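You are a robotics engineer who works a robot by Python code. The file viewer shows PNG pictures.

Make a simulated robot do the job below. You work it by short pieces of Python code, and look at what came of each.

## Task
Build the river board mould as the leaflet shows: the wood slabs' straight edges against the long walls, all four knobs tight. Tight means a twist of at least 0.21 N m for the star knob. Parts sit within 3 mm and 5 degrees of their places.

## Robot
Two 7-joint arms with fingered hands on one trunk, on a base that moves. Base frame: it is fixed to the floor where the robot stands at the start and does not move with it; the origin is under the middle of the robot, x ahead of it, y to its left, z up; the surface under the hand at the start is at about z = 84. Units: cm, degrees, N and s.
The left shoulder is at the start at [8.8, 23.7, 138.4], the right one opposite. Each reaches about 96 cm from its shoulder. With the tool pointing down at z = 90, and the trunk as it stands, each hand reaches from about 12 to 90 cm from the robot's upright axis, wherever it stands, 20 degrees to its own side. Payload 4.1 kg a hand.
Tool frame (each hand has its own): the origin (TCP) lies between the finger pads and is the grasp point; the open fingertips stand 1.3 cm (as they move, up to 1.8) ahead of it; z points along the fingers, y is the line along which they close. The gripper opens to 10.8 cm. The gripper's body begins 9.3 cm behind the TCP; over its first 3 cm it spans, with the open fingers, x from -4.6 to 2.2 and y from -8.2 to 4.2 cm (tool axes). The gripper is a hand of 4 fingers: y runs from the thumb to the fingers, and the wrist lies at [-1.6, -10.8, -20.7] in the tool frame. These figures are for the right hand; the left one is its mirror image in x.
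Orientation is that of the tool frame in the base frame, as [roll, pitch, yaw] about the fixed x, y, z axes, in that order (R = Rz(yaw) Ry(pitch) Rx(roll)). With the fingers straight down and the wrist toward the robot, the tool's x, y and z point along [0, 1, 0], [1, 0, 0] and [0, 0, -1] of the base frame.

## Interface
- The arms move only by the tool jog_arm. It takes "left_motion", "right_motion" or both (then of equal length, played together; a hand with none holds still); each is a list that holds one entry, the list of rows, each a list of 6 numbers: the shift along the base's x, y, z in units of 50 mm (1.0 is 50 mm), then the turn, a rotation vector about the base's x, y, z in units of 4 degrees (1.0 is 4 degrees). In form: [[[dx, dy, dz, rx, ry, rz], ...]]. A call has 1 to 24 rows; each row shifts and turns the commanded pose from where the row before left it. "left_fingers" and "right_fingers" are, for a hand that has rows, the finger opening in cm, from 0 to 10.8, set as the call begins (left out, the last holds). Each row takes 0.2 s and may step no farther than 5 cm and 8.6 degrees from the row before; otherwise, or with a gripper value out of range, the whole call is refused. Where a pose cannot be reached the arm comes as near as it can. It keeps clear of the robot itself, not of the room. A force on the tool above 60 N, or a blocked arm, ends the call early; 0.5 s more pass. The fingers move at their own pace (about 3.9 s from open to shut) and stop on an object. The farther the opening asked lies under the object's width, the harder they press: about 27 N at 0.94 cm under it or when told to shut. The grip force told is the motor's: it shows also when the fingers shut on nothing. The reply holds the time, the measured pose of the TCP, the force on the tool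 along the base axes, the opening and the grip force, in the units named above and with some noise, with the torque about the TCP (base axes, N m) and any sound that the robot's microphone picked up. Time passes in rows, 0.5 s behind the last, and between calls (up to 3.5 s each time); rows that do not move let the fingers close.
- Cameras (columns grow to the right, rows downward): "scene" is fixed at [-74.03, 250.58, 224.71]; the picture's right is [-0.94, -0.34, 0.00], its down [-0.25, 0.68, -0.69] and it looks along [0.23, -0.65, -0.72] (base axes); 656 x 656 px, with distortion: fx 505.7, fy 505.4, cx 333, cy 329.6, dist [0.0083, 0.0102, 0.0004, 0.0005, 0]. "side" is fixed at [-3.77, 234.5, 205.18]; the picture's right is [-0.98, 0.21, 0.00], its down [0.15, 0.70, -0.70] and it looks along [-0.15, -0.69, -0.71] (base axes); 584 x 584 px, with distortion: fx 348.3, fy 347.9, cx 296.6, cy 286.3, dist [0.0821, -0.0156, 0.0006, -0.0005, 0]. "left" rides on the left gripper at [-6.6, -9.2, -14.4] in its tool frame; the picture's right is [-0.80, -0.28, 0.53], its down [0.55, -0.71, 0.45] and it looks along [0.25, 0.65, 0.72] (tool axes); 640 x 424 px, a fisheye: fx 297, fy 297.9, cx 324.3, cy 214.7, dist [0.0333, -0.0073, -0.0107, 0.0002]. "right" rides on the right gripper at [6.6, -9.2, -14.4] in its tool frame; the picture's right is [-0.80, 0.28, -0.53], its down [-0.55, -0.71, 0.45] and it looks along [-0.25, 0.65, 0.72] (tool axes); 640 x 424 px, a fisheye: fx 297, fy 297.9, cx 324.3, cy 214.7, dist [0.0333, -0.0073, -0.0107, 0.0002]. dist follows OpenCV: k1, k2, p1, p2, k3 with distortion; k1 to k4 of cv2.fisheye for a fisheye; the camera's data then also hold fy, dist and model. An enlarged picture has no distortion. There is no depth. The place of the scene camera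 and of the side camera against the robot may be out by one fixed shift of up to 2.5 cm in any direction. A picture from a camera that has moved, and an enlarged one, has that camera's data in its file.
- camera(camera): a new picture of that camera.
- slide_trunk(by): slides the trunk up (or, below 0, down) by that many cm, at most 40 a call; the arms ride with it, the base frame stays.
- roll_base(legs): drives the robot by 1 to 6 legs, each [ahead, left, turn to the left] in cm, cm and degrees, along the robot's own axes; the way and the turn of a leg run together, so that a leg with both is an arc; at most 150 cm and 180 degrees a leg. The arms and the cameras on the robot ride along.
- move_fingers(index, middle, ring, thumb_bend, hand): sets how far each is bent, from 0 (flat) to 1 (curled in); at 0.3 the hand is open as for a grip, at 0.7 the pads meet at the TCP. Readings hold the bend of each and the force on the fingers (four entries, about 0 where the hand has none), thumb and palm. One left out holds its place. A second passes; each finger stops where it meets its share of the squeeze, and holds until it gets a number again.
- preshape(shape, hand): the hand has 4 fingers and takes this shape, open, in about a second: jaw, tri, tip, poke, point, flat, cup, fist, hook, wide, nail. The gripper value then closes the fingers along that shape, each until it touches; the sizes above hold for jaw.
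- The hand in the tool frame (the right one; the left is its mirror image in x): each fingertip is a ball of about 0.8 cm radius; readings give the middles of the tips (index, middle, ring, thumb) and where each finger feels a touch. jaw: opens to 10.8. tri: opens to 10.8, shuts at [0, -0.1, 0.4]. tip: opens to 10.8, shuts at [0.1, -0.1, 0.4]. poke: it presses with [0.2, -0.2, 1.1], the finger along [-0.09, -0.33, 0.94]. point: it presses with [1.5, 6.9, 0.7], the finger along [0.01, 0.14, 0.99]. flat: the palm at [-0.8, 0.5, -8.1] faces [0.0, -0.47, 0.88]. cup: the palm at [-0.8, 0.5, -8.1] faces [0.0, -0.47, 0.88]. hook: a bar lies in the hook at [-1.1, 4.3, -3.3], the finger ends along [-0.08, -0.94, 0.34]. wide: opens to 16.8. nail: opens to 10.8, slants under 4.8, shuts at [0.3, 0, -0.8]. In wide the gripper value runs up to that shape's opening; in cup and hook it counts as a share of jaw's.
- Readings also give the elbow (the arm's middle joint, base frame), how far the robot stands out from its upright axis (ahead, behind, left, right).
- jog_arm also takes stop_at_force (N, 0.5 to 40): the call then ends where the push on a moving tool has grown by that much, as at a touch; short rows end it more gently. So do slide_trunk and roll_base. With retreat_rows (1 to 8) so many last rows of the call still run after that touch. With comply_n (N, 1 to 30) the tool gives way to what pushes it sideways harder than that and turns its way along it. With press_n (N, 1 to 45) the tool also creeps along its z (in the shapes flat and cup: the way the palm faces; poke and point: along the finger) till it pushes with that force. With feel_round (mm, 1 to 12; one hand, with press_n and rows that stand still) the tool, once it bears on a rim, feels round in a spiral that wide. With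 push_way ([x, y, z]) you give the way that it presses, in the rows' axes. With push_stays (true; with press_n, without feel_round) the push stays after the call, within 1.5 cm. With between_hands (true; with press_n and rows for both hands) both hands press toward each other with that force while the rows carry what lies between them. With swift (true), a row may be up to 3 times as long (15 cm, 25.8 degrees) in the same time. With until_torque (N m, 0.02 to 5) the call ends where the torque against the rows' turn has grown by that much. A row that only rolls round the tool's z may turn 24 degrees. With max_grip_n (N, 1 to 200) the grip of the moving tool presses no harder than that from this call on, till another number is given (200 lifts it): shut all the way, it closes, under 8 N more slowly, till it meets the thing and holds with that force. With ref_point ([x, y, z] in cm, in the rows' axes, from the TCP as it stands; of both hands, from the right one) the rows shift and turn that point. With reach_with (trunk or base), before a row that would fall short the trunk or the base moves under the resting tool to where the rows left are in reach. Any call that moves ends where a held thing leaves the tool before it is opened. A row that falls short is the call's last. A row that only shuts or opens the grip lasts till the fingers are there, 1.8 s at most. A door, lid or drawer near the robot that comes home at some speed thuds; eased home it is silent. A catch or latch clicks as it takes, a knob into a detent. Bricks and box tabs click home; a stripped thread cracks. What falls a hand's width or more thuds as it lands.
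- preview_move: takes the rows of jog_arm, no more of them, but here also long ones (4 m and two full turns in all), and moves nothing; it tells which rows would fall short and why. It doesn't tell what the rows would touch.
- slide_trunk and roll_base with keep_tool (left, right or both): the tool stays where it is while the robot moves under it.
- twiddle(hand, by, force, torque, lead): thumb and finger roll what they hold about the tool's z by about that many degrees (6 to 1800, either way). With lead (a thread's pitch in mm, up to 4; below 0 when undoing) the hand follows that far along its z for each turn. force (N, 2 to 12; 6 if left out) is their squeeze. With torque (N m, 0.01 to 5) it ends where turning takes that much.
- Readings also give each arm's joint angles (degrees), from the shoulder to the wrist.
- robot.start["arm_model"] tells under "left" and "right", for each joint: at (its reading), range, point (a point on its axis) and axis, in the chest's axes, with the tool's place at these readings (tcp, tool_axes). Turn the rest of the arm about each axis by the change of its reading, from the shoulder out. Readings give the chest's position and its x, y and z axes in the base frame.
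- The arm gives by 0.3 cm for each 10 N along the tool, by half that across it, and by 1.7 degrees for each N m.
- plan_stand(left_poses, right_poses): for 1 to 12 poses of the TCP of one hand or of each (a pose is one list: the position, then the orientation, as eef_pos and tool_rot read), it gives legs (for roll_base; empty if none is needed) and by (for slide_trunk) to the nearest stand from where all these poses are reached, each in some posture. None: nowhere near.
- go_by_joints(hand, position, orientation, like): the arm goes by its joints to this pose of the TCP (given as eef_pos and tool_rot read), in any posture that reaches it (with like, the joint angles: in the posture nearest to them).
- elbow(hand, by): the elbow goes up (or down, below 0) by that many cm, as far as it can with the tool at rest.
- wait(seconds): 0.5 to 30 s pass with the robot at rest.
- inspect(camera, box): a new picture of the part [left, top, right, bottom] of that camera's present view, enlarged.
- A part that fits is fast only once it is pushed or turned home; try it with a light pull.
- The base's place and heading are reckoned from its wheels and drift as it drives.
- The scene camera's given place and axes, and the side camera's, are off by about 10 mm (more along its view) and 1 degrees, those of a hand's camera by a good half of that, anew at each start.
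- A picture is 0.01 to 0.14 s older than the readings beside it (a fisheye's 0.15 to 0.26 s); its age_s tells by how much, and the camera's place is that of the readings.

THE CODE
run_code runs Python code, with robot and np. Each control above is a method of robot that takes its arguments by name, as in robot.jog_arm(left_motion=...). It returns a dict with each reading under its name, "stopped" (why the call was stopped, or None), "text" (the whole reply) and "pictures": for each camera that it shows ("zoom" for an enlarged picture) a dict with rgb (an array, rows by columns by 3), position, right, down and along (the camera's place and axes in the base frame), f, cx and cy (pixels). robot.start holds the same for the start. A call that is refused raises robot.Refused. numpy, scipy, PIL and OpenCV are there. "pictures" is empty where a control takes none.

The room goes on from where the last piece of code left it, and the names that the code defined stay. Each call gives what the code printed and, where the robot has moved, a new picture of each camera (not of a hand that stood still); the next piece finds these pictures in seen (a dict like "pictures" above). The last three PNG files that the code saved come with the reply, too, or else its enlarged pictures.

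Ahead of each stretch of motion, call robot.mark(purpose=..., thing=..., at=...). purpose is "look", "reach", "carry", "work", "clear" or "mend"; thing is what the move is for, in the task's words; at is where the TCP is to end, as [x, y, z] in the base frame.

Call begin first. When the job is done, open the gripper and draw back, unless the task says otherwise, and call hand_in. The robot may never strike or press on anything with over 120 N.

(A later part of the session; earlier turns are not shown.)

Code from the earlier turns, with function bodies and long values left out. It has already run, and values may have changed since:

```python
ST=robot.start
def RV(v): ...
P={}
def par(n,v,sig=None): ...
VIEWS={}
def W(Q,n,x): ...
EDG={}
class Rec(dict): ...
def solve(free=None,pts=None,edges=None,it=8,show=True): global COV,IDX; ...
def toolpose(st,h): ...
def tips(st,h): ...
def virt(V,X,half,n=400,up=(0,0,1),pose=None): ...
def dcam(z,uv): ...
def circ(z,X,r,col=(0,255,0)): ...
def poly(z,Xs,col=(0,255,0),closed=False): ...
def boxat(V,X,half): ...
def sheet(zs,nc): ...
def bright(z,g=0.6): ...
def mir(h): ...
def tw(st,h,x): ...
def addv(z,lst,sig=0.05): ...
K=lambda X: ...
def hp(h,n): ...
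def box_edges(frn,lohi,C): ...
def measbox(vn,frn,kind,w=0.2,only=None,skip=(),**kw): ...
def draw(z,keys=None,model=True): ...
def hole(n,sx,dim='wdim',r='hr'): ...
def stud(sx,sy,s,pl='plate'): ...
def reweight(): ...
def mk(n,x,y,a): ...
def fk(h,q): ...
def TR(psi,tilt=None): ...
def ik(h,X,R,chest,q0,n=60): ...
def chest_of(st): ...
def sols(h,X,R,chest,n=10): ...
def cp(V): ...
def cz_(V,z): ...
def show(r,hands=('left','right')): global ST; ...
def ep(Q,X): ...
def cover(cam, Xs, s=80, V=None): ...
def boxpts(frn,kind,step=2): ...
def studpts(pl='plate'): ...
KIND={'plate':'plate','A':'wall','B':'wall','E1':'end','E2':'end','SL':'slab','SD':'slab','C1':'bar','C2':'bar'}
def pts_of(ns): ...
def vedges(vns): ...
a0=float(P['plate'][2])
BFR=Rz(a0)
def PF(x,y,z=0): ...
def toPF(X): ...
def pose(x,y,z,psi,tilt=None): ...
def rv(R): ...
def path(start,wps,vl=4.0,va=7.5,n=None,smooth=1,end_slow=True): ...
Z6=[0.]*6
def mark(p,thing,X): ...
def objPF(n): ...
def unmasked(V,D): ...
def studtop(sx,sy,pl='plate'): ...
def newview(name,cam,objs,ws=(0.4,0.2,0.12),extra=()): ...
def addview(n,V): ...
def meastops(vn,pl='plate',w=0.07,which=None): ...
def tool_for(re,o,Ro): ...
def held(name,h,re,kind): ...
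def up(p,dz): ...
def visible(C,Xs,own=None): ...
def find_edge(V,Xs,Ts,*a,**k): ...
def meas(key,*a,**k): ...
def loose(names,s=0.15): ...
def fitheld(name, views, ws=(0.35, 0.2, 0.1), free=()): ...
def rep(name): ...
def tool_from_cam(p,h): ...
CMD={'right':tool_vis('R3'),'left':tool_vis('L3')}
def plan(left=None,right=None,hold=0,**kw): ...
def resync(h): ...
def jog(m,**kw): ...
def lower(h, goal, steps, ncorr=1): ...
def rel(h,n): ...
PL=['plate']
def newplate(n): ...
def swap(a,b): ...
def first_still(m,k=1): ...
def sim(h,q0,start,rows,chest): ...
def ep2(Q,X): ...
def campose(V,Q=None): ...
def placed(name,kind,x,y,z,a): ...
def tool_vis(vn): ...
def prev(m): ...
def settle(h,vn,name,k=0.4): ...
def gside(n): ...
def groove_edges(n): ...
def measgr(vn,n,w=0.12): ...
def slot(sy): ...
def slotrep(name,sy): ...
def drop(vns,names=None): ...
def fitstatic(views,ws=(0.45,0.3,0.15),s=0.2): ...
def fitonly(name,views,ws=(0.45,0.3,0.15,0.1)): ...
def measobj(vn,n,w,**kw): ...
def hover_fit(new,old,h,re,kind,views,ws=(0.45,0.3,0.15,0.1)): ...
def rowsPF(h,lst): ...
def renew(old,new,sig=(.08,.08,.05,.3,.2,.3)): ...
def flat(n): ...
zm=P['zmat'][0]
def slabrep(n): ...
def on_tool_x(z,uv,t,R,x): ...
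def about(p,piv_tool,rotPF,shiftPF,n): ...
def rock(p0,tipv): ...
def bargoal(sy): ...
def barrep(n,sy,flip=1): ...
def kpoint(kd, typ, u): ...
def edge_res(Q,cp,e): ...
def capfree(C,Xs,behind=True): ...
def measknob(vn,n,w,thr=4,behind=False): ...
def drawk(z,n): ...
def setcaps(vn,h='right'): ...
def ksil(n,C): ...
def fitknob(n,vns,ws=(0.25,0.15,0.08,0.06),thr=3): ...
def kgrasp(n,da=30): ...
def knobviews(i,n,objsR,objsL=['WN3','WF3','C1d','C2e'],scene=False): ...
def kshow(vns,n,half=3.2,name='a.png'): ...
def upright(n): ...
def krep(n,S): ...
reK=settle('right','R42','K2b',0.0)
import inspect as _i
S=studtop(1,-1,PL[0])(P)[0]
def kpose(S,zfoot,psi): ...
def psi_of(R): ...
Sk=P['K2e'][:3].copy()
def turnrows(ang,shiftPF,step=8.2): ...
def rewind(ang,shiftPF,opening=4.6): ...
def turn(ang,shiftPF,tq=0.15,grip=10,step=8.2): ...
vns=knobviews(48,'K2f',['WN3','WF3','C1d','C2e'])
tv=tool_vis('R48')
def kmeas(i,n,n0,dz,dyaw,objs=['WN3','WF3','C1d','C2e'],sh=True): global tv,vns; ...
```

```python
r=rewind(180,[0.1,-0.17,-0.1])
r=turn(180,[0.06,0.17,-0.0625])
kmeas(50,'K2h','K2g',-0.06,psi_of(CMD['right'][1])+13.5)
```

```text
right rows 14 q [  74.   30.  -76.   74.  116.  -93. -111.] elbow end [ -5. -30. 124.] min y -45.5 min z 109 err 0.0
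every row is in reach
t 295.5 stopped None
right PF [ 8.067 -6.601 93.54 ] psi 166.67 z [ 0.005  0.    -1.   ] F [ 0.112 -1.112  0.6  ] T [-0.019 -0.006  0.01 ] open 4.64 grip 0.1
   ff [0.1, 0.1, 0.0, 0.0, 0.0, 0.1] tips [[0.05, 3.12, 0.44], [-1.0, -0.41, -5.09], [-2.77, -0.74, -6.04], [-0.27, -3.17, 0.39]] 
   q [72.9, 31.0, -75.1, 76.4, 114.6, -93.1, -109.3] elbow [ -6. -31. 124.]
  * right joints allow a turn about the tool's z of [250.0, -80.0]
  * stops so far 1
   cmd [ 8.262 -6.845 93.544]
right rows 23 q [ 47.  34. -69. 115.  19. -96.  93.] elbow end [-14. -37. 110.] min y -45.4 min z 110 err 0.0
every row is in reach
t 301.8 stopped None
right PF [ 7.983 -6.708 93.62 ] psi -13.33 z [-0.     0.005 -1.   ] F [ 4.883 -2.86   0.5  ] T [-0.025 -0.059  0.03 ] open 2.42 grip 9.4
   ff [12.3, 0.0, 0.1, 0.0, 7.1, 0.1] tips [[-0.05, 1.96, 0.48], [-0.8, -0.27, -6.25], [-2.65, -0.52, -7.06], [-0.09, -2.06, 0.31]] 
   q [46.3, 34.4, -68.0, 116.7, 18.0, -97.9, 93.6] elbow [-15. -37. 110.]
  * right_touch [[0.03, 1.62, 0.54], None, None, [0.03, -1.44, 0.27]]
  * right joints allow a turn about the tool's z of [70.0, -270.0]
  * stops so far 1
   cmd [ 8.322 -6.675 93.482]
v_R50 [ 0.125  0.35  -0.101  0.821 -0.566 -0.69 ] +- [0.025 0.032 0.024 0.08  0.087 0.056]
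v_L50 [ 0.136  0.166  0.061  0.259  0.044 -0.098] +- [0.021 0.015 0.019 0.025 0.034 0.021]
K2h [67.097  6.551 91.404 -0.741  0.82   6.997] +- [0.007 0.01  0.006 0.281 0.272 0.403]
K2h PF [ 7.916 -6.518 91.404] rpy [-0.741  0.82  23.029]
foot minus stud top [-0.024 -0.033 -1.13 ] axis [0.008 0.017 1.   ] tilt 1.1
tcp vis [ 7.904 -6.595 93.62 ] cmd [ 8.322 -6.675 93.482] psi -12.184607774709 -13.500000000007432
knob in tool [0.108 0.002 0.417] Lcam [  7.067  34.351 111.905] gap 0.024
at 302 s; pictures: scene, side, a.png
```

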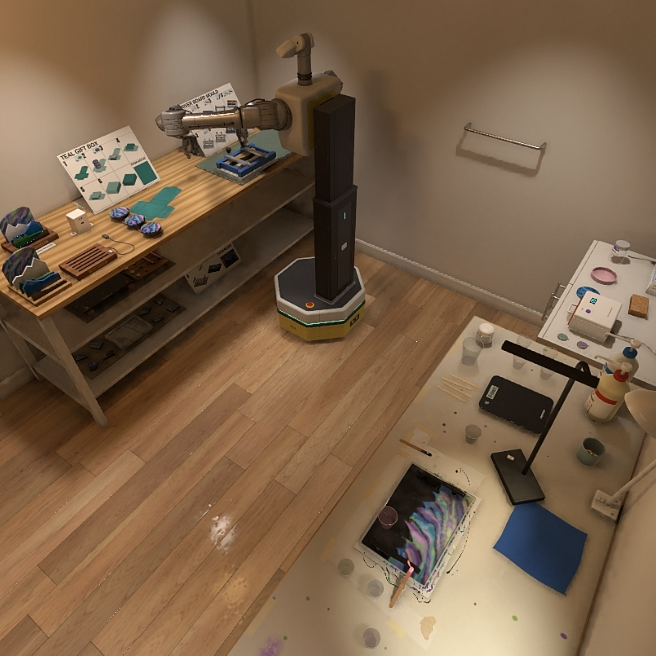

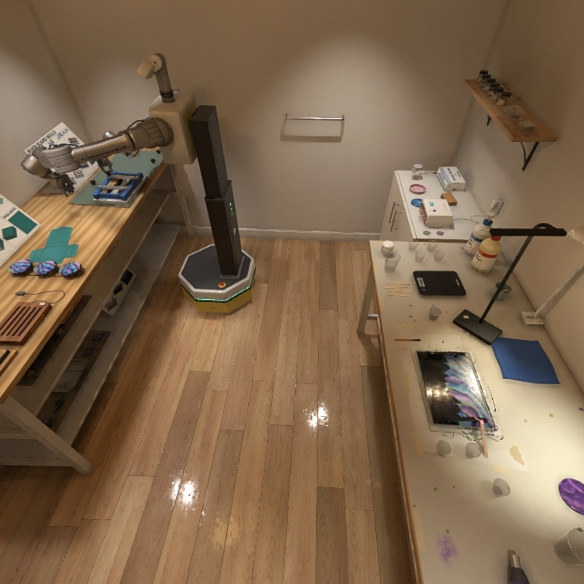

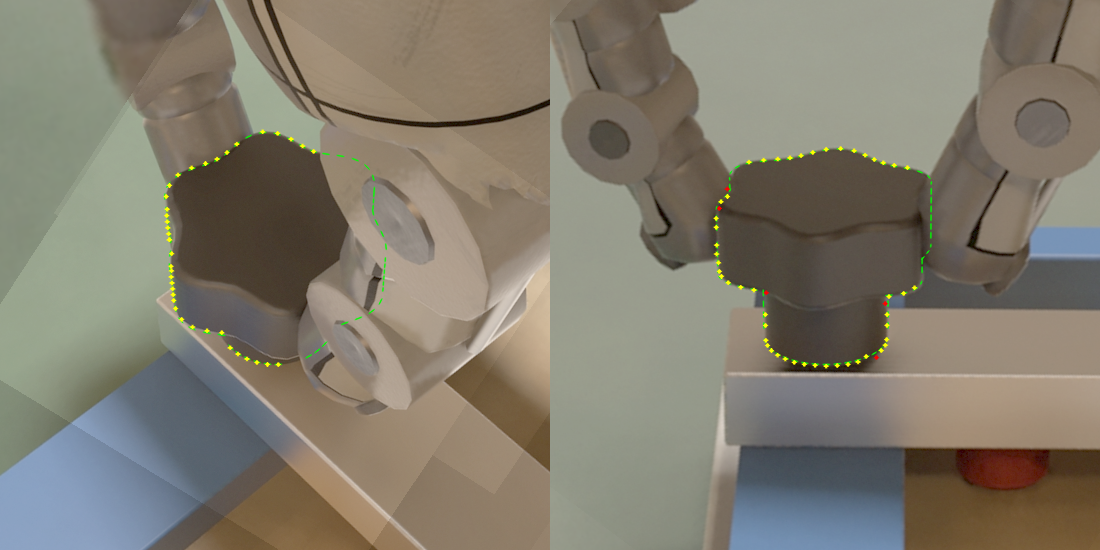

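```python
print({k:np.round(v,3) for k,v in P.items() if not k.startswith('v_') and len(v)!=6})
for n in ['WN3','WF3','C1d','C2e','SLe','SDd',PL[0]]: rep(n)
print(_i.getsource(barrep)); barrep('C1d'); barrep('C2e')
```

```text
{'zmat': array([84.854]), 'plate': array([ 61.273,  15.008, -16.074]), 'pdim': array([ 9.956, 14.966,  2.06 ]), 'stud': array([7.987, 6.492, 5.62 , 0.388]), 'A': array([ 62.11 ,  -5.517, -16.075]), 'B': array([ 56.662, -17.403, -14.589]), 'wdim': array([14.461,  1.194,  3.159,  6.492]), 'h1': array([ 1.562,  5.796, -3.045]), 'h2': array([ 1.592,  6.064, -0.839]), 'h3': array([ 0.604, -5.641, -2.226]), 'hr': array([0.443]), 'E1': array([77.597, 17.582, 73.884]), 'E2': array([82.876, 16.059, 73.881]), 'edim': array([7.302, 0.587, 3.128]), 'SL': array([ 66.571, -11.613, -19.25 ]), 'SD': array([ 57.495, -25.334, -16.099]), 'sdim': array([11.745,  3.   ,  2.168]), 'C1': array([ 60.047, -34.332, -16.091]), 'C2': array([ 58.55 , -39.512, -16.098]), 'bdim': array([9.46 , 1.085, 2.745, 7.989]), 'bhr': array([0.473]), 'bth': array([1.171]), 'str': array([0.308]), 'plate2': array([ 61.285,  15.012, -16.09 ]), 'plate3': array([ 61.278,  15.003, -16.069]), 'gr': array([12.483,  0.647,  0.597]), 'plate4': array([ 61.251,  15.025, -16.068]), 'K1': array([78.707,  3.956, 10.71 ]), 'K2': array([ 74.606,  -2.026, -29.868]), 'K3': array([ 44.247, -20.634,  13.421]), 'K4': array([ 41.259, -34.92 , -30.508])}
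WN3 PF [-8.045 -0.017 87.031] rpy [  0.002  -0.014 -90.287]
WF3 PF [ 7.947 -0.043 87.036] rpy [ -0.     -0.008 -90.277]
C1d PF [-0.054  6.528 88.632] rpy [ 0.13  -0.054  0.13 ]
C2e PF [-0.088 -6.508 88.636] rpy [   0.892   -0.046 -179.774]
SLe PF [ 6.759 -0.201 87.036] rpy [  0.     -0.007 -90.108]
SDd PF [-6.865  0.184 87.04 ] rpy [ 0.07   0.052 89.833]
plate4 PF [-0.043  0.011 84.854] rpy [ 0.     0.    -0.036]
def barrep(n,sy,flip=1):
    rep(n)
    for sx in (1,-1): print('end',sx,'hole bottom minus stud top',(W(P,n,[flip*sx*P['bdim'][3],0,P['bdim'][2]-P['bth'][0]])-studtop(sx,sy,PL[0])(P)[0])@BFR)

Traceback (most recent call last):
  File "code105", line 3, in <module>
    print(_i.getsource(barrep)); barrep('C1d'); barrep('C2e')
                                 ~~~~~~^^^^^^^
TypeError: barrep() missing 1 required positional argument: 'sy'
at 302 s; pictures: none, as the robot has not moved
```

```python
r=rewind(183,[0.06,-0.15,-0.05])
r=turn(180,[0.08,0.17,-0.05],tq=0.14,grip=12)
print(r['text'][-400:])
```

```text
right rows 15 q [  75.   29.  -78.   72.  116.  -94. -115.] elbow end [ -5. -29. 125.] min y -45.4 min z 110 err 0.0
every row is in reach
t 307.3 stopped None
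right PF [ 7.858 -6.38  93.67 ] psi 169.87 z [ 0.005 -0.003 -1.   ] F [-0.094 -0.756  0.   ] T [ 0.022 -0.004  0.   ] open 4.42 grip 0.1
   ff [0.0, 0.1, 0.1, 0.0, 0.0, 0.0] tips [[-0.05, 3.14, 0.51], [-0.91, -0.41, -5.03], [-2.75, -0.81, -5.92], [-0.37, -3.3, 0.35]] 
   q [73.9, 30.3, -76.5, 75.9, 115.0, -93.8, -112.0] elbow [ -5. -30. 124.]
  * right joints allow a turn about the tool's z of [250.0, -80.0]
  * stops so far 1
   cmd [ 8.382 -6.825 93.432]
   resync [ 7.875 -6.395 93.636]
right rows 23 q [ 49.  36. -71. 116.  20. -94.  93.] elbow end [-14. -38. 111.] min y -45.2 min z 111 err 0.0
every row is in reach
t 312.1 stopped stopped in row 15 (right hand): the torque grew by the amount asked; the commanded pose is now the measured one
right PF [ 7.906 -6.366 93.63 ] psi 61.58 z [-0.009  0.001 -1.   ] F [ 1.844 -1.342  0.3  ] T [-0.022  0.004  0.05 ] open 2.62 grip 12.3
   ff [10.7, 0.0, 0.0, 0.1, 11.2, 0.0] tips [[-0.05, 1.93, 0.41], [-0.88, -0.28, -6.5], [-2.74, -0.5, -7.13], [-0.09, -2.22, 0.32]] 
   q [62.8, 53.3, -83.3, 114.2, 56.5, -38.1, 22.6] elbow [-13. -45. 124.]
  * right_touch [[-0.11, 1.44, 0.35], None, None, [0.02, -1.56, 0.34]]
  * right joints allow a turn about the tool's z of [140.0, -190.0]
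  * stops so far 1
  * stopped in row 15 (right hand) the torque grew by the amount asked; the commanded pose is now the measured one
   cmd [ 7.955 -6.225 93.586]
   resync [ 8.006 -6.389 93.634]
: [140.0, -190.0]
trunk travel left (down, up): [-81.2, 12.8]
robot x, y, heading: [12.98, 30.59, -16.2]
stands out: [70.3, 28.9, 58.3, 54.4]
chest position: [13.37, 30.74, 130.46]
chest axes: [[0.9604, -0.2786, -0.0049], [0.2786, 0.9604, -0.0003], [0.0048, -0.0011, 1.0]]
stops so far: 1
stopped in row 15 (right hand): the torque grew by the amount asked; the commanded pose is now the measured one
at 312 s; pictures: scene, right, side
```

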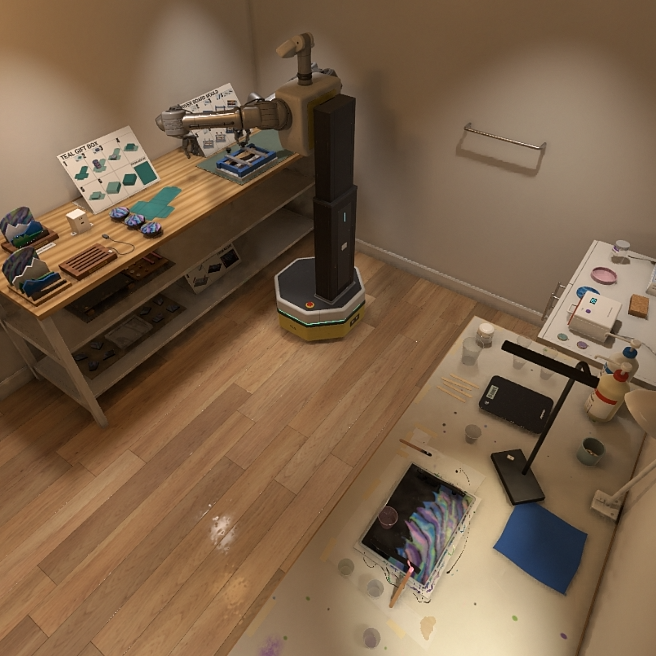

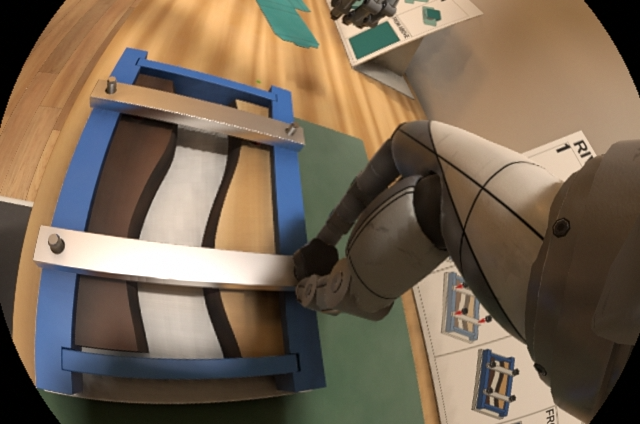

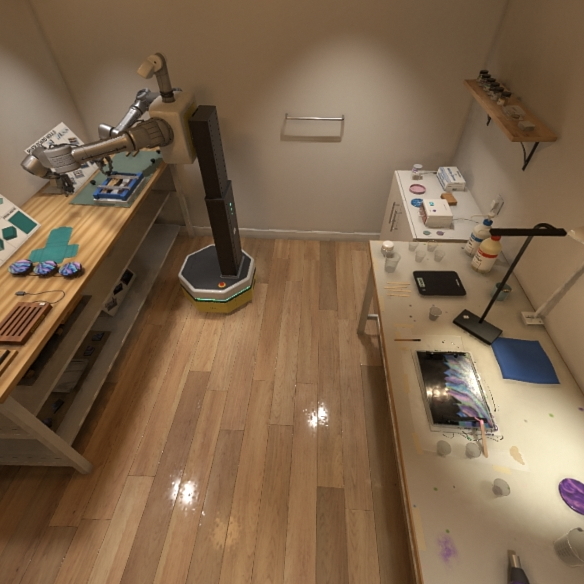

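```python
kmeas(51,'K2i','K2h',-0.035,psi_of(CMD['right'][1])-169.5)
psi0=psi_of(CMD['right'][1])
r=turn(55,[0,0,-0.02],tq=0.25,grip=20,step=2.5)
kmeas(52,'K2j','K2i',0,psi_of(CMD['right'][1])-psi0)
```

```text
v_R51 [-0.177  0.117  0.023  0.077  0.231  0.113] +- [0.018 0.014 0.01  0.03  0.044 0.026]
v_L51 [ 0.141  0.148  0.099  0.333 -0.04  -0.074] +- [0.021 0.014 0.019 0.024 0.034 0.021]
K2i [67.087  6.516 91.359 -0.985  1.124 22.109] +- [0.007 0.01  0.004 0.297 0.36  0.402]
K2i PF [ 7.916 -6.555 91.359] rpy [-0.985  1.124 38.141]
foot minus stud top [-0.024 -0.069 -1.175] axis [0.005 0.026 1.   ] tilt 1.5
tcp vis [ 8.025 -6.452 93.561] cmd [ 8.006 -6.389 93.634] psi 61.38021446764789 61.51258659562527
knob in tool [ 0.059 -0.098  0.404] Lcam [  7.073  34.319 111.93 ] gap -0.021
right rows 23 q [ 50.  42. -72. 118.  22. -80.  81.] elbow end [-14. -41. 113.] min y -45.3 min z 113 err 0.0
every row is in reach
t 316.3 stopped stopped in row 13 (right hand): the torque grew by the amount asked; the commanded pose is now the measured one
right PF [ 8.081 -6.649 93.61 ] psi 35.57 z [-0.005  0.005 -1.   ] F [ 1.036 -2.511 -0.8  ] T [-0.008 -0.044  0.26 ] open 2.42 grip 19.8
   ff [19.3, 0.0, 0.0, 0.0, 20.0, 0.0] tips [[0.25, 1.86, 0.36], [-0.88, -0.28, -6.5], [-2.74, -0.5, -7.13], [-0.06, -2.08, 0.34]] 
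   q [52.7, 49.7, -74.9, 118.1, 33.1, -56.5, 54.6] elbow [-15. -45. 117.]
  * right_touch [[0.17, 1.5, 0.45], None, None, [-0.05, -1.61, 0.24]]
  * right joints allow a turn about the tool's z of [120.0, -220.0]
  * stops so far 1
  * stopped in row 13 (right hand) the torque grew by the amount asked; the commanded pose is now the measured one
   cmd [ 8.006 -6.389 93.614]
   resync [ 8.09  -6.625 93.569]
v_R52 [ 0.016  0.107 -0.021  0.156  0.119  0.176] +- [0.015 0.016 0.01  0.034 0.042 0.028]
v_L52 [ 0.161  0.151  0.11   0.334 -0.078 -0.059] +- [0.021 0.015 0.019 0.025 0.034 0.021]
K2j [67.08   6.507 91.36  -1.072  0.394  3.194] +- [0.008 0.011 0.005 0.35  0.375 0.406]
K2j PF [ 7.911 -6.565 91.36 ] rpy [-1.072  0.394 19.225]
foot minus stud top [-0.029 -0.079 -1.173] axis [0.   0.02 1.  ] tilt 1.1
tcp vis [ 8.09  -6.659 93.574] cmd [ 8.09  -6.625 93.569] psi 35.49753657938912 35.54731257962833
knob in tool [ 0.205 -0.071  0.416] Lcam [  7.064  34.31  111.91 ] gap -0.020
at 316 s; pictures: scene, right, side, a.png
```

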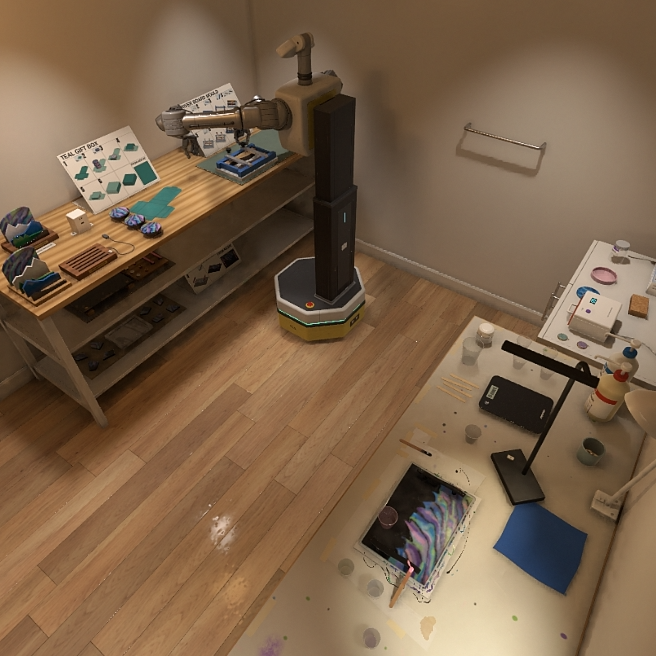

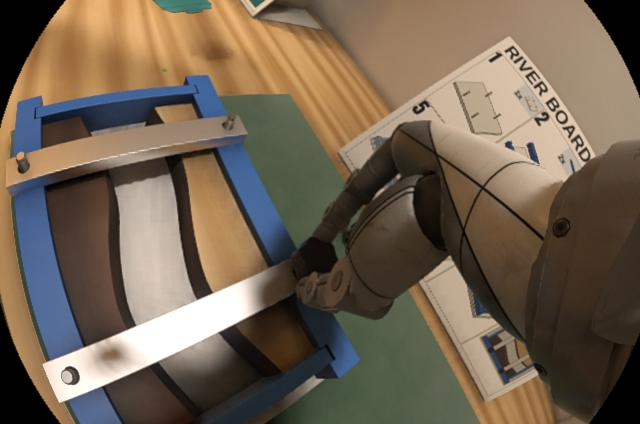

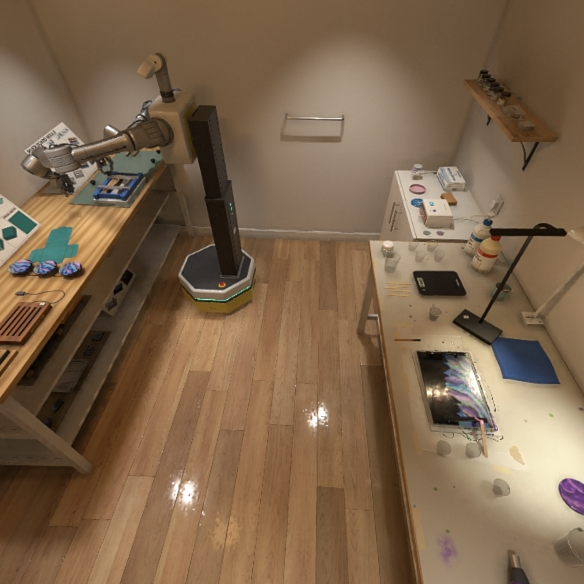

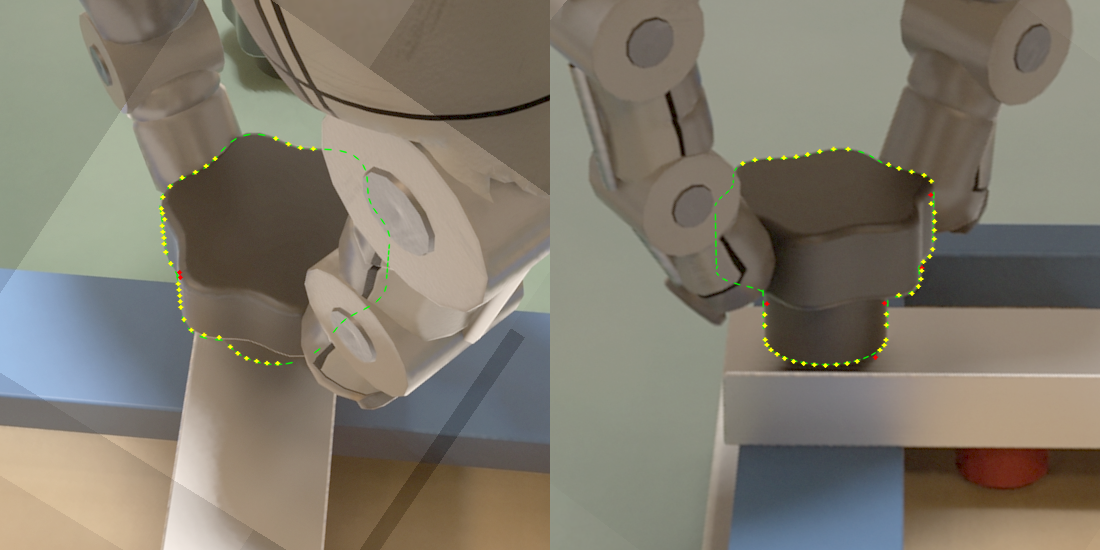

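```python
gK=kgrasp('K1',30); print(toPF(gK[0]),psi_of(gK[1]))
c0=CMD['right']; mark('reach','star knob',gK[0])
m=first_still(plan(right=[up(c0,3.2),pose(15,-6.0,96.5,50),up(gK,3)],vl=[1.6,3.0,2.5],smooth=1))
if prev(m): jog(m,right_fingers=4.4)
resync('right')
```

```text
[19.782 -5.678 87.054] 55.241644289009855
right rows 10 q [ 65.  41. -81.  87.  70. -35.   8.] elbow end [ -9. -38. 121.] min y -45.1 min z 118 err 0.0
every row is in reach
t 319.8 stopped None
right PF [19.903 -5.499 90.26 ] psi 54.67 z [ 0.005  0.001 -1.   ] F [-0.604 -0.07  -0.5  ] T [-0.01  -0.003  0.   ] open 4.35 grip 0.1
   ff [0.0, 0.0, 0.1, 0.1, 0.0, 0.0] tips [[0.03, 2.97, 0.5], [-1.01, -0.41, -5.14], [-2.7, -0.78, -5.98], [-0.26, -3.14, 0.25]] 
   q [64.7, 41.3, -80.9, 88.4, 67.6, -35.5, 11.2] elbow [ -9. -38. 121.]
  * right joints allow a turn about the tool's z of [160.0, -70.0]
  * stops so far 1
   cmd [19.782 -5.678 90.054]
at 320 s; pictures: scene, right, side
```

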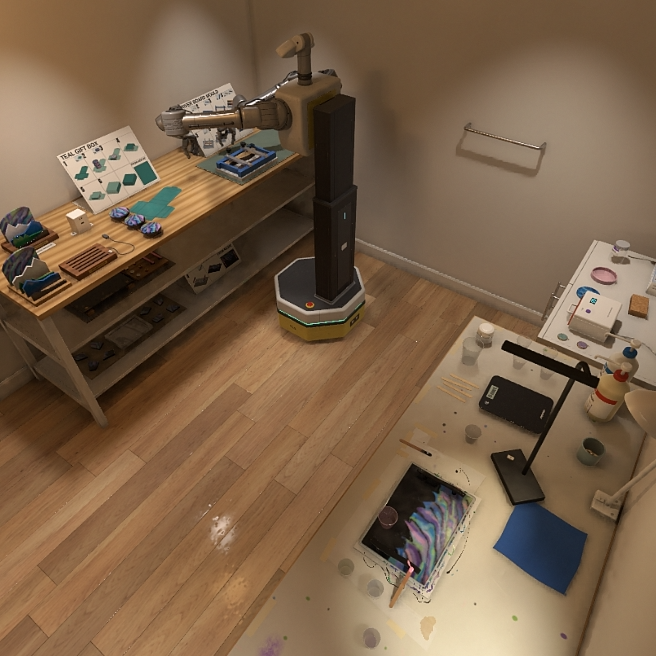

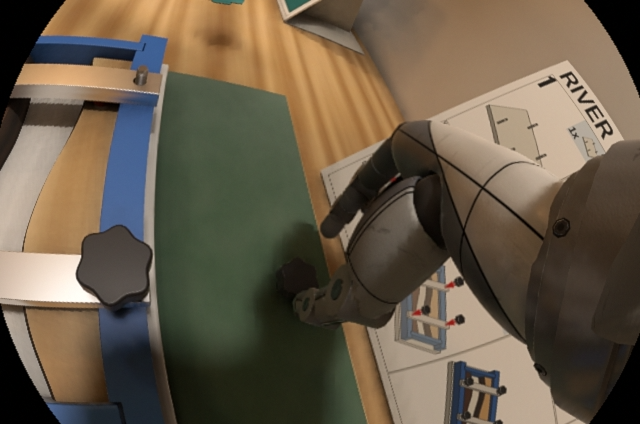

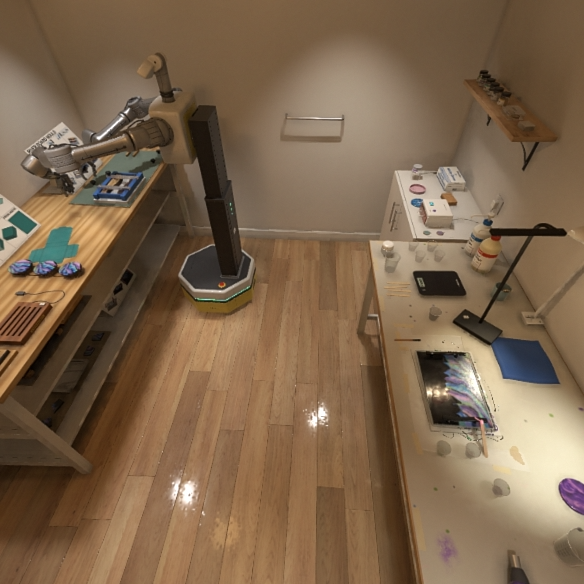

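```python
par('K1b',list(P['K1']),[1,1,10]); KIND['K1b']=KIND['K1']
vns=knobviews(53,'K1b',['WN3','WF3','C1d','C2e']); rep('K1'); fitknob('K1b',vns)
tv=tool_vis('R53'); print('tcp vis',toPF(tv[0]),'cmd',toPF(CMD['right'][0]),psi_of(tv[1]),tv[1][:,2]@BFR); kshow(vns,'K1b',half=4)
```

```text
Traceback (most recent call last):
  File "code109", line 1, in <module>
    par('K1b',list(P['K1']),[1,1,10]); KIND['K1b']=KIND['K1']
                                                   ~~~~^^^^^^
KeyError: 'K1'
at 320 s; pictures: none, as the robot has not moved
```

```python
KIND['K1b']=KIND['K2d']
vns=knobviews(53,'K1b',['WF3','C1d','C2e']); print(objPF('K1'))
def fitk3(n,vns,ws=(0.25,0.15,0.08,0.06),thr=3):
    for w in ws:
        for vn in vns: measknob(vn,n,w,thr)
        solve([n],[],[e for k,e in EDG.items() if k[1]==n and k[0] in vns],show=[n] if w==ws[-1] else False)
    print(objPF(n))
fitk3('K1b',vns)
tv=tool_vis('R53'); print('tcp vis',toPF(tv[0]),'cmd',toPF(CMD['right'][0]),psi_of(tv[1]),tv[1][:,2]@BFR); kshow(vns,'K1b',half=4)
```

```text
v_R53 [-0.119 -0.077 -0.009 -0.054  0.049  0.28 ] +- [0.019 0.024 0.021 0.049 0.083 0.057]
v_L53 [ 0.134  0.211  0.135  0.32  -0.029 -0.059] +- [0.02  0.014 0.019 0.024 0.034 0.021]
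(np.float64(19.790524041935395), np.float64(-5.80595146073364), np.float64(26.741644289009848))
K1b [78.753  3.929  9.576] +- [0.004 0.005 0.392]
(np.float64(19.841920533449812), np.float64(-5.819983923952801), np.float64(25.60772308288058))
tcp vis [19.809 -5.623 90.313] cmd [19.918 -5.611 90.282] 54.50031579869007 [ 0.004  0.004 -1.   ]
at 320 s; pictures: a.png
```

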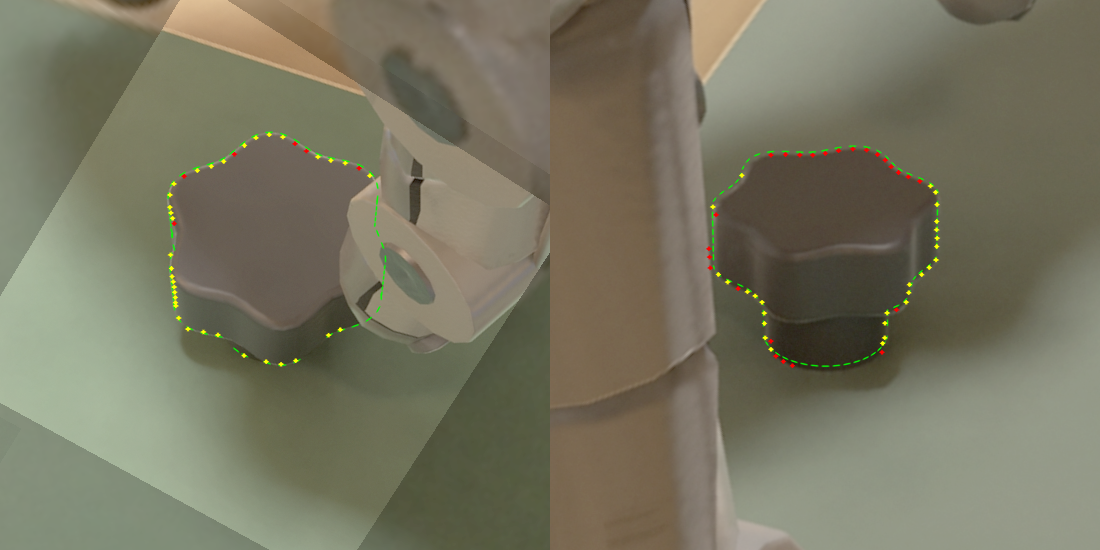

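```python
gK=kgrasp('K1b',30); CMD['right']=(tv[0],CMD['right'][1]); dz=tv[0][2]-gK[0][2]
st=np.array([0.6,0.7,0.7,0.5,0.3,0.15]); st*=dz/st.sum()
r=jog(lower('right',gK,st,2))
r=jog({'right_motion':[[Z6]]},right_fingers=0,max_grip_n=10)
print(reK)
```

```text
corr [ 0.027 -0.069 -3.259] [-0.064  0.295 -0.567] sum steps 3.2590346270612116
t 321.2 stopped None
right PF [19.791 -5.688 86.99 ] psi 54.67 z [-0.001 -0.008 -1.   ] F [-0.235  0.453 -0.1  ] T [-0.026 -0.018  0.01 ] open 4.35 grip 0.1
   ff [0.1, 0.0, 0.0, 0.0, 0.0, 0.1] tips [[0.03, 2.97, 0.5], [-1.01, -0.41, -5.14], [-2.7, -0.78, -5.98], [-0.26, -3.14, 0.25]] 
   q [62.6, 39.0, -81.5, 84.8, 67.1, -33.9, 9.4] elbow [ -9. -37. 119.]
  * right joints allow a turn about the tool's z of [150.0, -60.0]
  * stops so far 1
   cmd [19.836 -5.692 87.054]
t 322.7 stopped None
right PF [19.796 -5.707 87.   ] psi 54.67 z [-0.001 -0.008 -1.   ] F [0.37  0.523 0.8  ] T [ 0.003 -0.01   0.01 ] open 2.5 grip 9.3
   ff [9.0, 0.0, 0.1, 0.0, 9.0, 0.1] tips [[0.16, 1.78, 0.4], [-0.97, -0.4, -5.57], [-2.68, -0.83, -6.4], [-0.19, -2.22, 0.36]] 
   q [62.6, 39.1, -81.5, 84.8, 67.1, -33.9, 9.5] elbow [ -9. -38. 119.]
  * left_mean force [0.04, 0.12, -0.13]
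  * right_mean force [0.21, -0.13, 0.09]
  * right_touch [[-0.03, 1.28, 0.39], None, None, [-0.12, -1.67, 0.27]]
  * right joints allow a turn about the tool's z of [150.0, -60.0]
  * stops so far 1
   cmd [19.836 -5.692 87.054]
(array([-0.112, -0.178,  2.087]), array([[-0.491,  0.871,  0.018],
       [ 0.871,  0.491,  0.008],
       [-0.002,  0.02 , -1.   ]]))
at 323 s; pictures: scene, right, side
```

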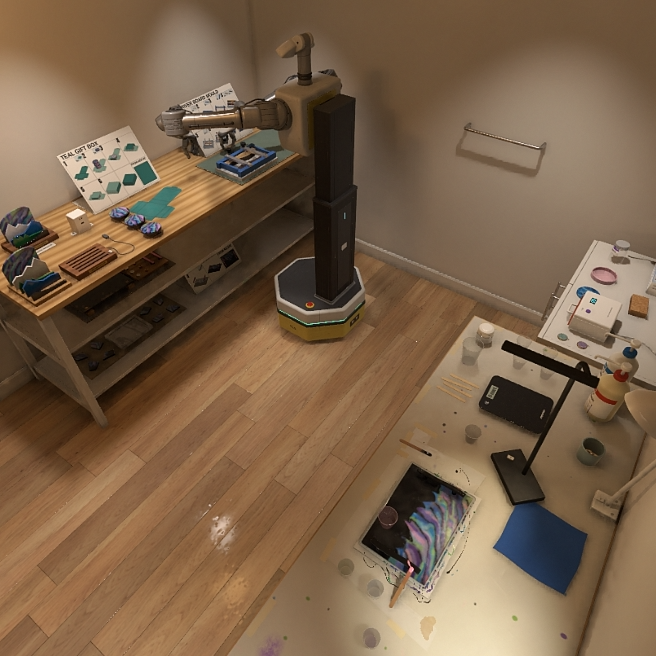

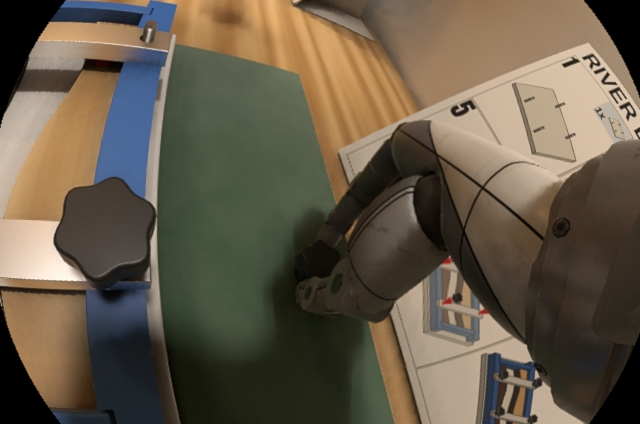

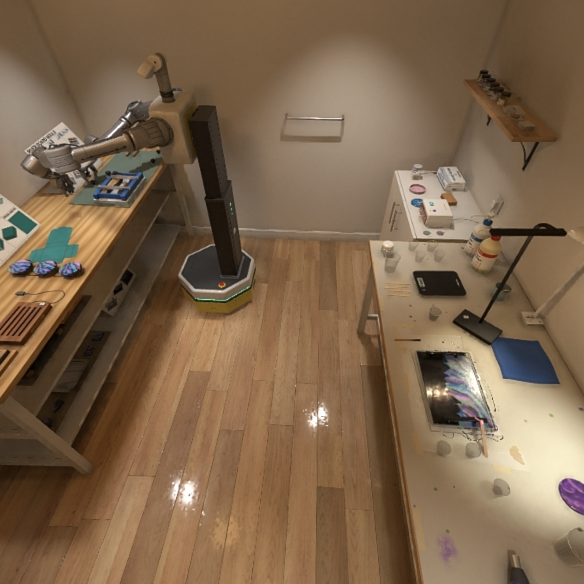

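```python
par('K1c',[P['K1b'][0],P['K1b'][1],zm,0,0,P['K1b'][2]],[1,1,1,6,6,6]); KIND['K1c']=KIND['K2d']
vns=knobviews(54,'K1c',['WF3','C1d','C2e']); fitknob('K1c',vns); kshow(vns,'K1c',half=4)
upright('K1c'); reK=settle('right','R54','K1c'); print(reK)
S=studtop(1,1,PL[0])(P)[0]; print(toPF(S))
def kgoal(S,psi,re):
    R=TR(a0+psi); ax=R@re[1][:,2]; R=RV(np.degrees(np.cross(ax,[0,0,1.])))@R
    return S-R@re[0],R
goal=kgoal(S,165,reK); print(toPF(goal[0]),goal[1][:,2]@BFR)
c0=CMD['right']
m=plan(right=[up(c0,3),pose(18.5,-3.5,96,90),pose(11,4,98.2,145),up(goal,2.5),up(goal,0.6)],vl=[2,3,3,2,1.0],va=7.5,smooth=1)
prev(m)
o=sim('right',ST['right_joint angles'],CMD['right'],m['right_motion'][0]+[[0,0,0,0,0,-15/4.]]*12,chest_of(ST))
for t in o[-13:]: print(t[0].round(),t[1].round(),round(t[2],2))
```

```text
v_R54 [-0.078  0.126 -0.011  0.027  0.244  0.093] +- [0.017 0.019 0.019 0.046 0.09  0.056]
v_L54 [ 0.157  0.158  0.097  0.305 -0.102  0.003] +- [0.021 0.014 0.019 0.025 0.034 0.021]
K1c [78.607  3.829 84.864  0.106  1.514  8.158] +- [0.008 0.012 0.006 0.39  0.36  0.41 ]
K1c PF [19.729 -5.956 84.864] rpy [ 0.106  1.514 24.189]
vis-cmd [-0.004 -0.033 -0.047] [-0.153 -0.029  0.337]
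(array([-0.073, -0.204,  2.144]), array([[-0.504,  0.864, -0.002],
       [ 0.864,  0.504, -0.002],
       [-0.001, -0.003, -1.   ]]))
[ 7.948  6.498 92.534]
[ 7.727  6.477 94.677] [ 0.002  0.001 -1.   ]
right rows 20 q [  77.   14.  -71.   62.  113.  -94. -104.] elbow end [ -5. -19. 123.] min y -37.8 min z 120 err 0.0
every row is in reach
[  77.   14.  -71.   62.  113.  -94. -104.] [ -5. -19. 123.] 0.0
[ 75.  19. -71.  68. 114. -85. -91.] [ -5. -23. 123.] 0.0
[ 73.  24. -71.  76. 112. -75. -76.] [ -5. -26. 123.] 0.0
[ 72.  28. -72.  84. 108. -64. -60.] [ -5. -29. 123.] 0.0
[ 71.  33. -76.  92. 100. -53. -41.] [ -6. -32. 123.] 0.0
[ 72.  36. -81. 100.  87. -43. -17.] [ -6. -34. 124.] 0.0
[ 70.  37. -83. 105.  67. -41.  11.] [ -7. -35. 123.] 0.0
[ 65.  37. -81. 108.  49. -48.  34.] [ -8. -36. 120.] 0.0
[ 61.  34. -78. 110.  37. -59.  52.] [ -9. -35. 118.] 0.0
[ 59.  31. -77. 111.  30. -70.  66.] [ -9. -33. 115.] 0.0
[ 58.  27. -75. 110.  25. -82.  79.] [-10. -31. 114.] 0.0
[ 57.  22. -74. 108.  23. -93.  90.] [-10. -28. 112.] 0.0
[  56.   17.  -72.  104.   22. -104.  101.] [-10. -25. 111.] 0.0
at 323 s; pictures: scene, side, a.png
```

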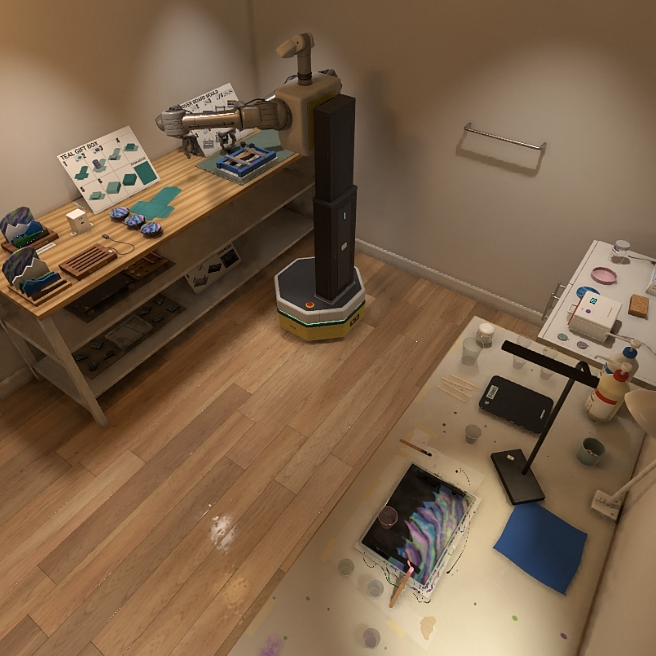

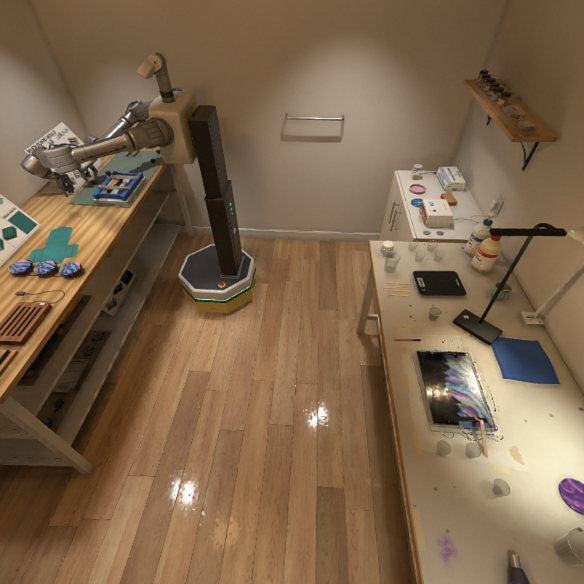

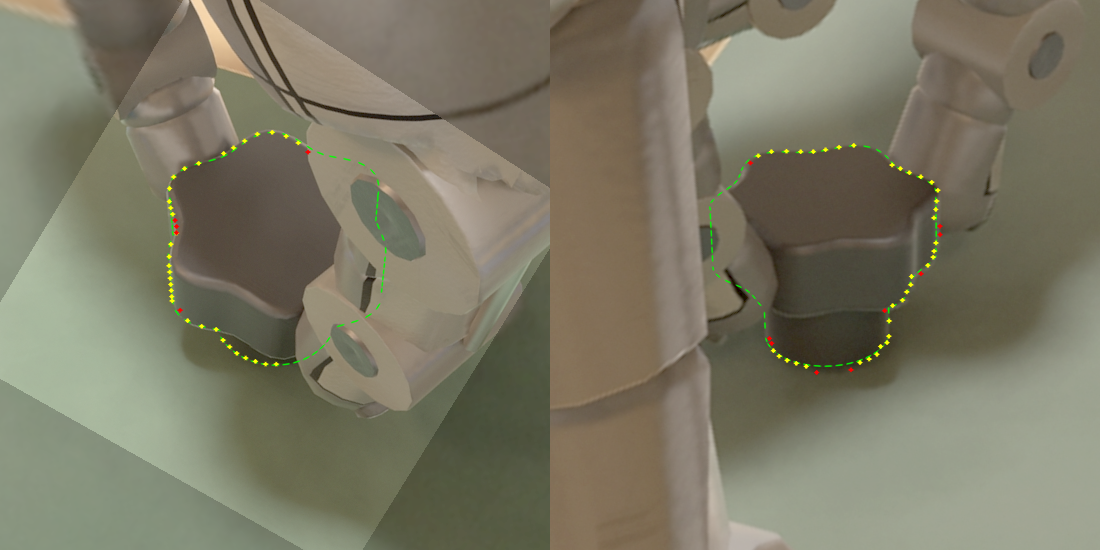

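```python
mark('carry','star knob',goal[0]); g2=(goal[0]+BFR@[0.12,-0.15,0],goal[1])
m=plan(right=[up(c0,3),pose(18.5,-3.5,96,90),pose(11,4,98.2,145),up(g2,2.5),up(g2,0.7)],vl=[2,3,3,2,1.0],va=7.5,smooth=1)
if prev(m): jog(m)
held('K1d','right',reK,KIND['K2d']); vns=knobviews(55,'K1d',['WN3','WF3','C1d','C2e']); fitknob('K1d',vns); krep('K1d',S); kshow(vns,'K1d',half=4)
```

```text
right rows 20 q [  77.   14.  -71.   62.  113.  -94. -105.] elbow end [ -5. -19. 123.] min y -37.8 min z 120 err 0.0
every row is in reach
t 327.2 stopped None
right PF [ 7.778  6.353 95.3  ] psi 164.97 z [ 0.002 -0.004 -1.   ] F [0.412 0.015 0.1  ] T [-0.064 -0.029  0.   ] open 2.44 grip 9.9
   ff [9.4, 0.1, 0.1, 0.1, 9.5, 0.0] tips [[0.16, 1.78, 0.4], [-0.91, -0.22, -6.31], [-2.75, -0.37, -7.1], [-0.19, -2.22, 0.36]] 
   q [76.5, 15.1, -70.6, 64.1, 112.5, -94.5, -102.7] elbow [ -4. -20. 123.]
  * right_touch [[0.08, 1.23, 0.37], None, None, [-0.13, -1.58, 0.24]]
  * right joints allow a turn about the tool's z of [240.0, -80.0]
  * stops so far 1
   cmd [ 7.847  6.327 95.377]
v_R55 [-0.042  0.09  -0.081 -0.186  0.227 -0.048] +- [0.021 0.022 0.012 0.042 0.045 0.03 ]
v_L55 [ 0.039  0.138  0.176  0.233 -0.03  -0.07 ] +- [0.021 0.015 0.02  0.025 0.035 0.021]
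K1d [ 70.777  19.06   93.212   0.946  -0.449 117.733] +- [0.007 0.009 0.005 0.288 0.322 0.425]
K1d PF [ 7.997  6.52  93.212] rpy [  0.946  -0.449 133.764]
foot minus stud top [0.049 0.022 0.678] axis [0.017 0.006 1.   ] tilt 1.0
at 327 s; pictures: scene, right, side, a.png
```

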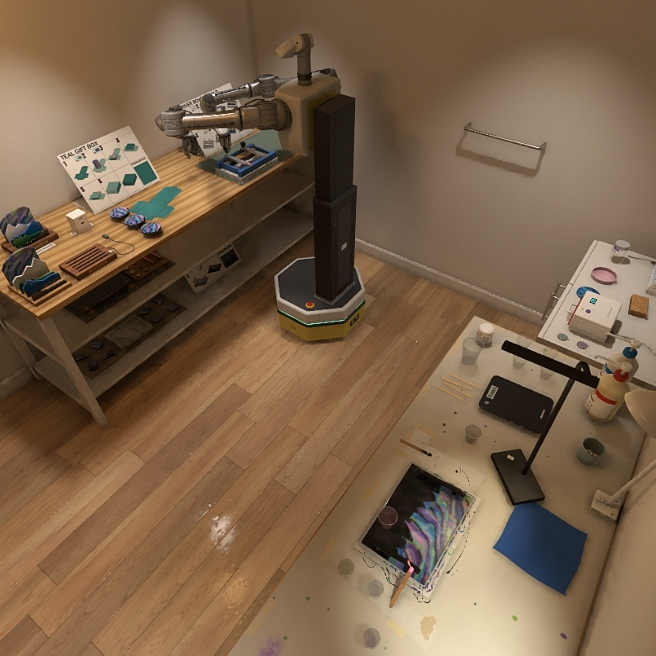

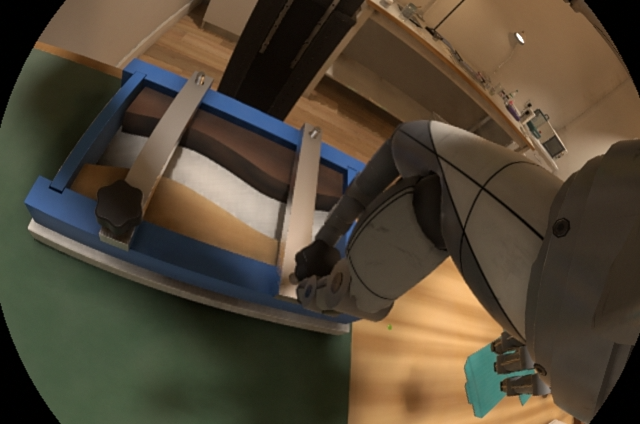

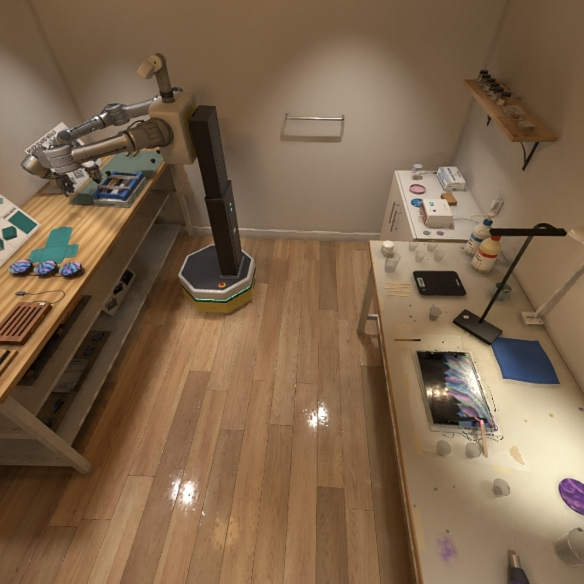

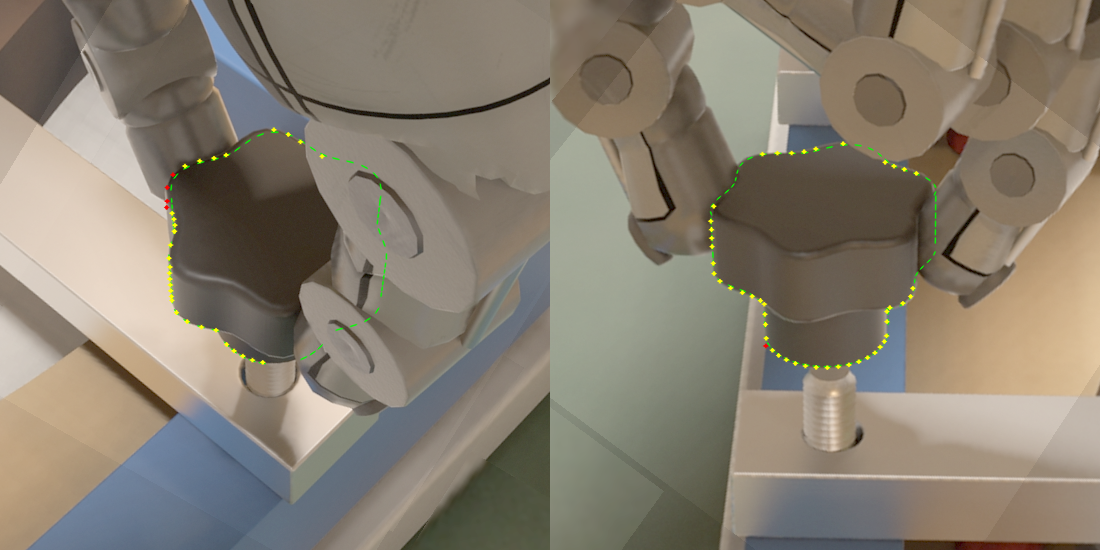

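```python
m=rowsPF('right',[(-0.06,-0.05,-0.18)]+[(0,0,-0.18)]*2+[(0,0,-0.1)]*10)
r=jog(m,stop_at_force=2.5)
kmeas(56,'K1e','K1d',toPF(ST['right_eef_pos'])[2]-95.33,0)
```

```text
t 329.9 stopped stopped in row 11 (right hand): the force on the tool changed by as much as was asked; the commanded pose now lies on the row's line, as far along as the tool got
right PF [ 7.803  6.339 94.   ] psi 164.87 z [ 0.002 -0.004 -1.   ] F [0.809 0.441 0.2  ] T [-0.01  -0.003 -0.01 ] open 2.36 grip 9.8
   ff [9.3, 0.1, 0.0, 0.1, 10.2, 0.1] tips [[0.16, 1.78, 0.4], [-0.91, -0.22, -6.31], [-2.75, -0.37, -7.1], [-0.19, -2.22, 0.36]] 
   q [76.2, 14.7, -72.2, 63.2, 112.6, -93.2, -103.8] elbow [ -5. -20. 123.]
  * right_touch [[0.12, 1.3, 0.42], None, None, [-0.16, -1.64, 0.25]]
  * right joints allow a turn about the tool's z of [250.0, -80.0]
  * stops so far 1
  * stopped in row 11 (right hand) the force on the tool changed by as much as was asked; the commanded pose now lies on the row's line, as far along as the tool got
   cmd [ 7.787  6.277 93.837]
   resync [ 7.754  6.318 94.009]
v_R56 [ 0.156  0.03  -0.026 -0.193 -0.035  0.089] +- [0.02  0.02  0.012 0.04  0.043 0.03 ]
v_L56 [ 0.048  0.194  0.182  0.287  0.027 -0.111] +- [0.023 0.015 0.021 0.026 0.04  0.023]
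K1e [70.726 19.053 91.891  0.24  -0.01  -0.999] +- [0.008 0.009 0.005 0.338 0.289 0.422]
K1e PF [ 7.95   6.499 91.891] rpy [ 0.24  -0.01  15.032]
foot minus stud top [ 0.002  0.001 -0.643] axis [ 0.001 -0.004  1.   ] tilt 0.2
tcp vis [ 7.77   6.445 94.128] cmd [ 7.754  6.318 94.009] psi 164.88792833793667 164.91865443945966
knob in tool [-0.094 -0.161  0.438] Lcam [  7.115  34.407 111.882] gap 0.511
at 330 s; pictures: scene, right, side, a.png
```

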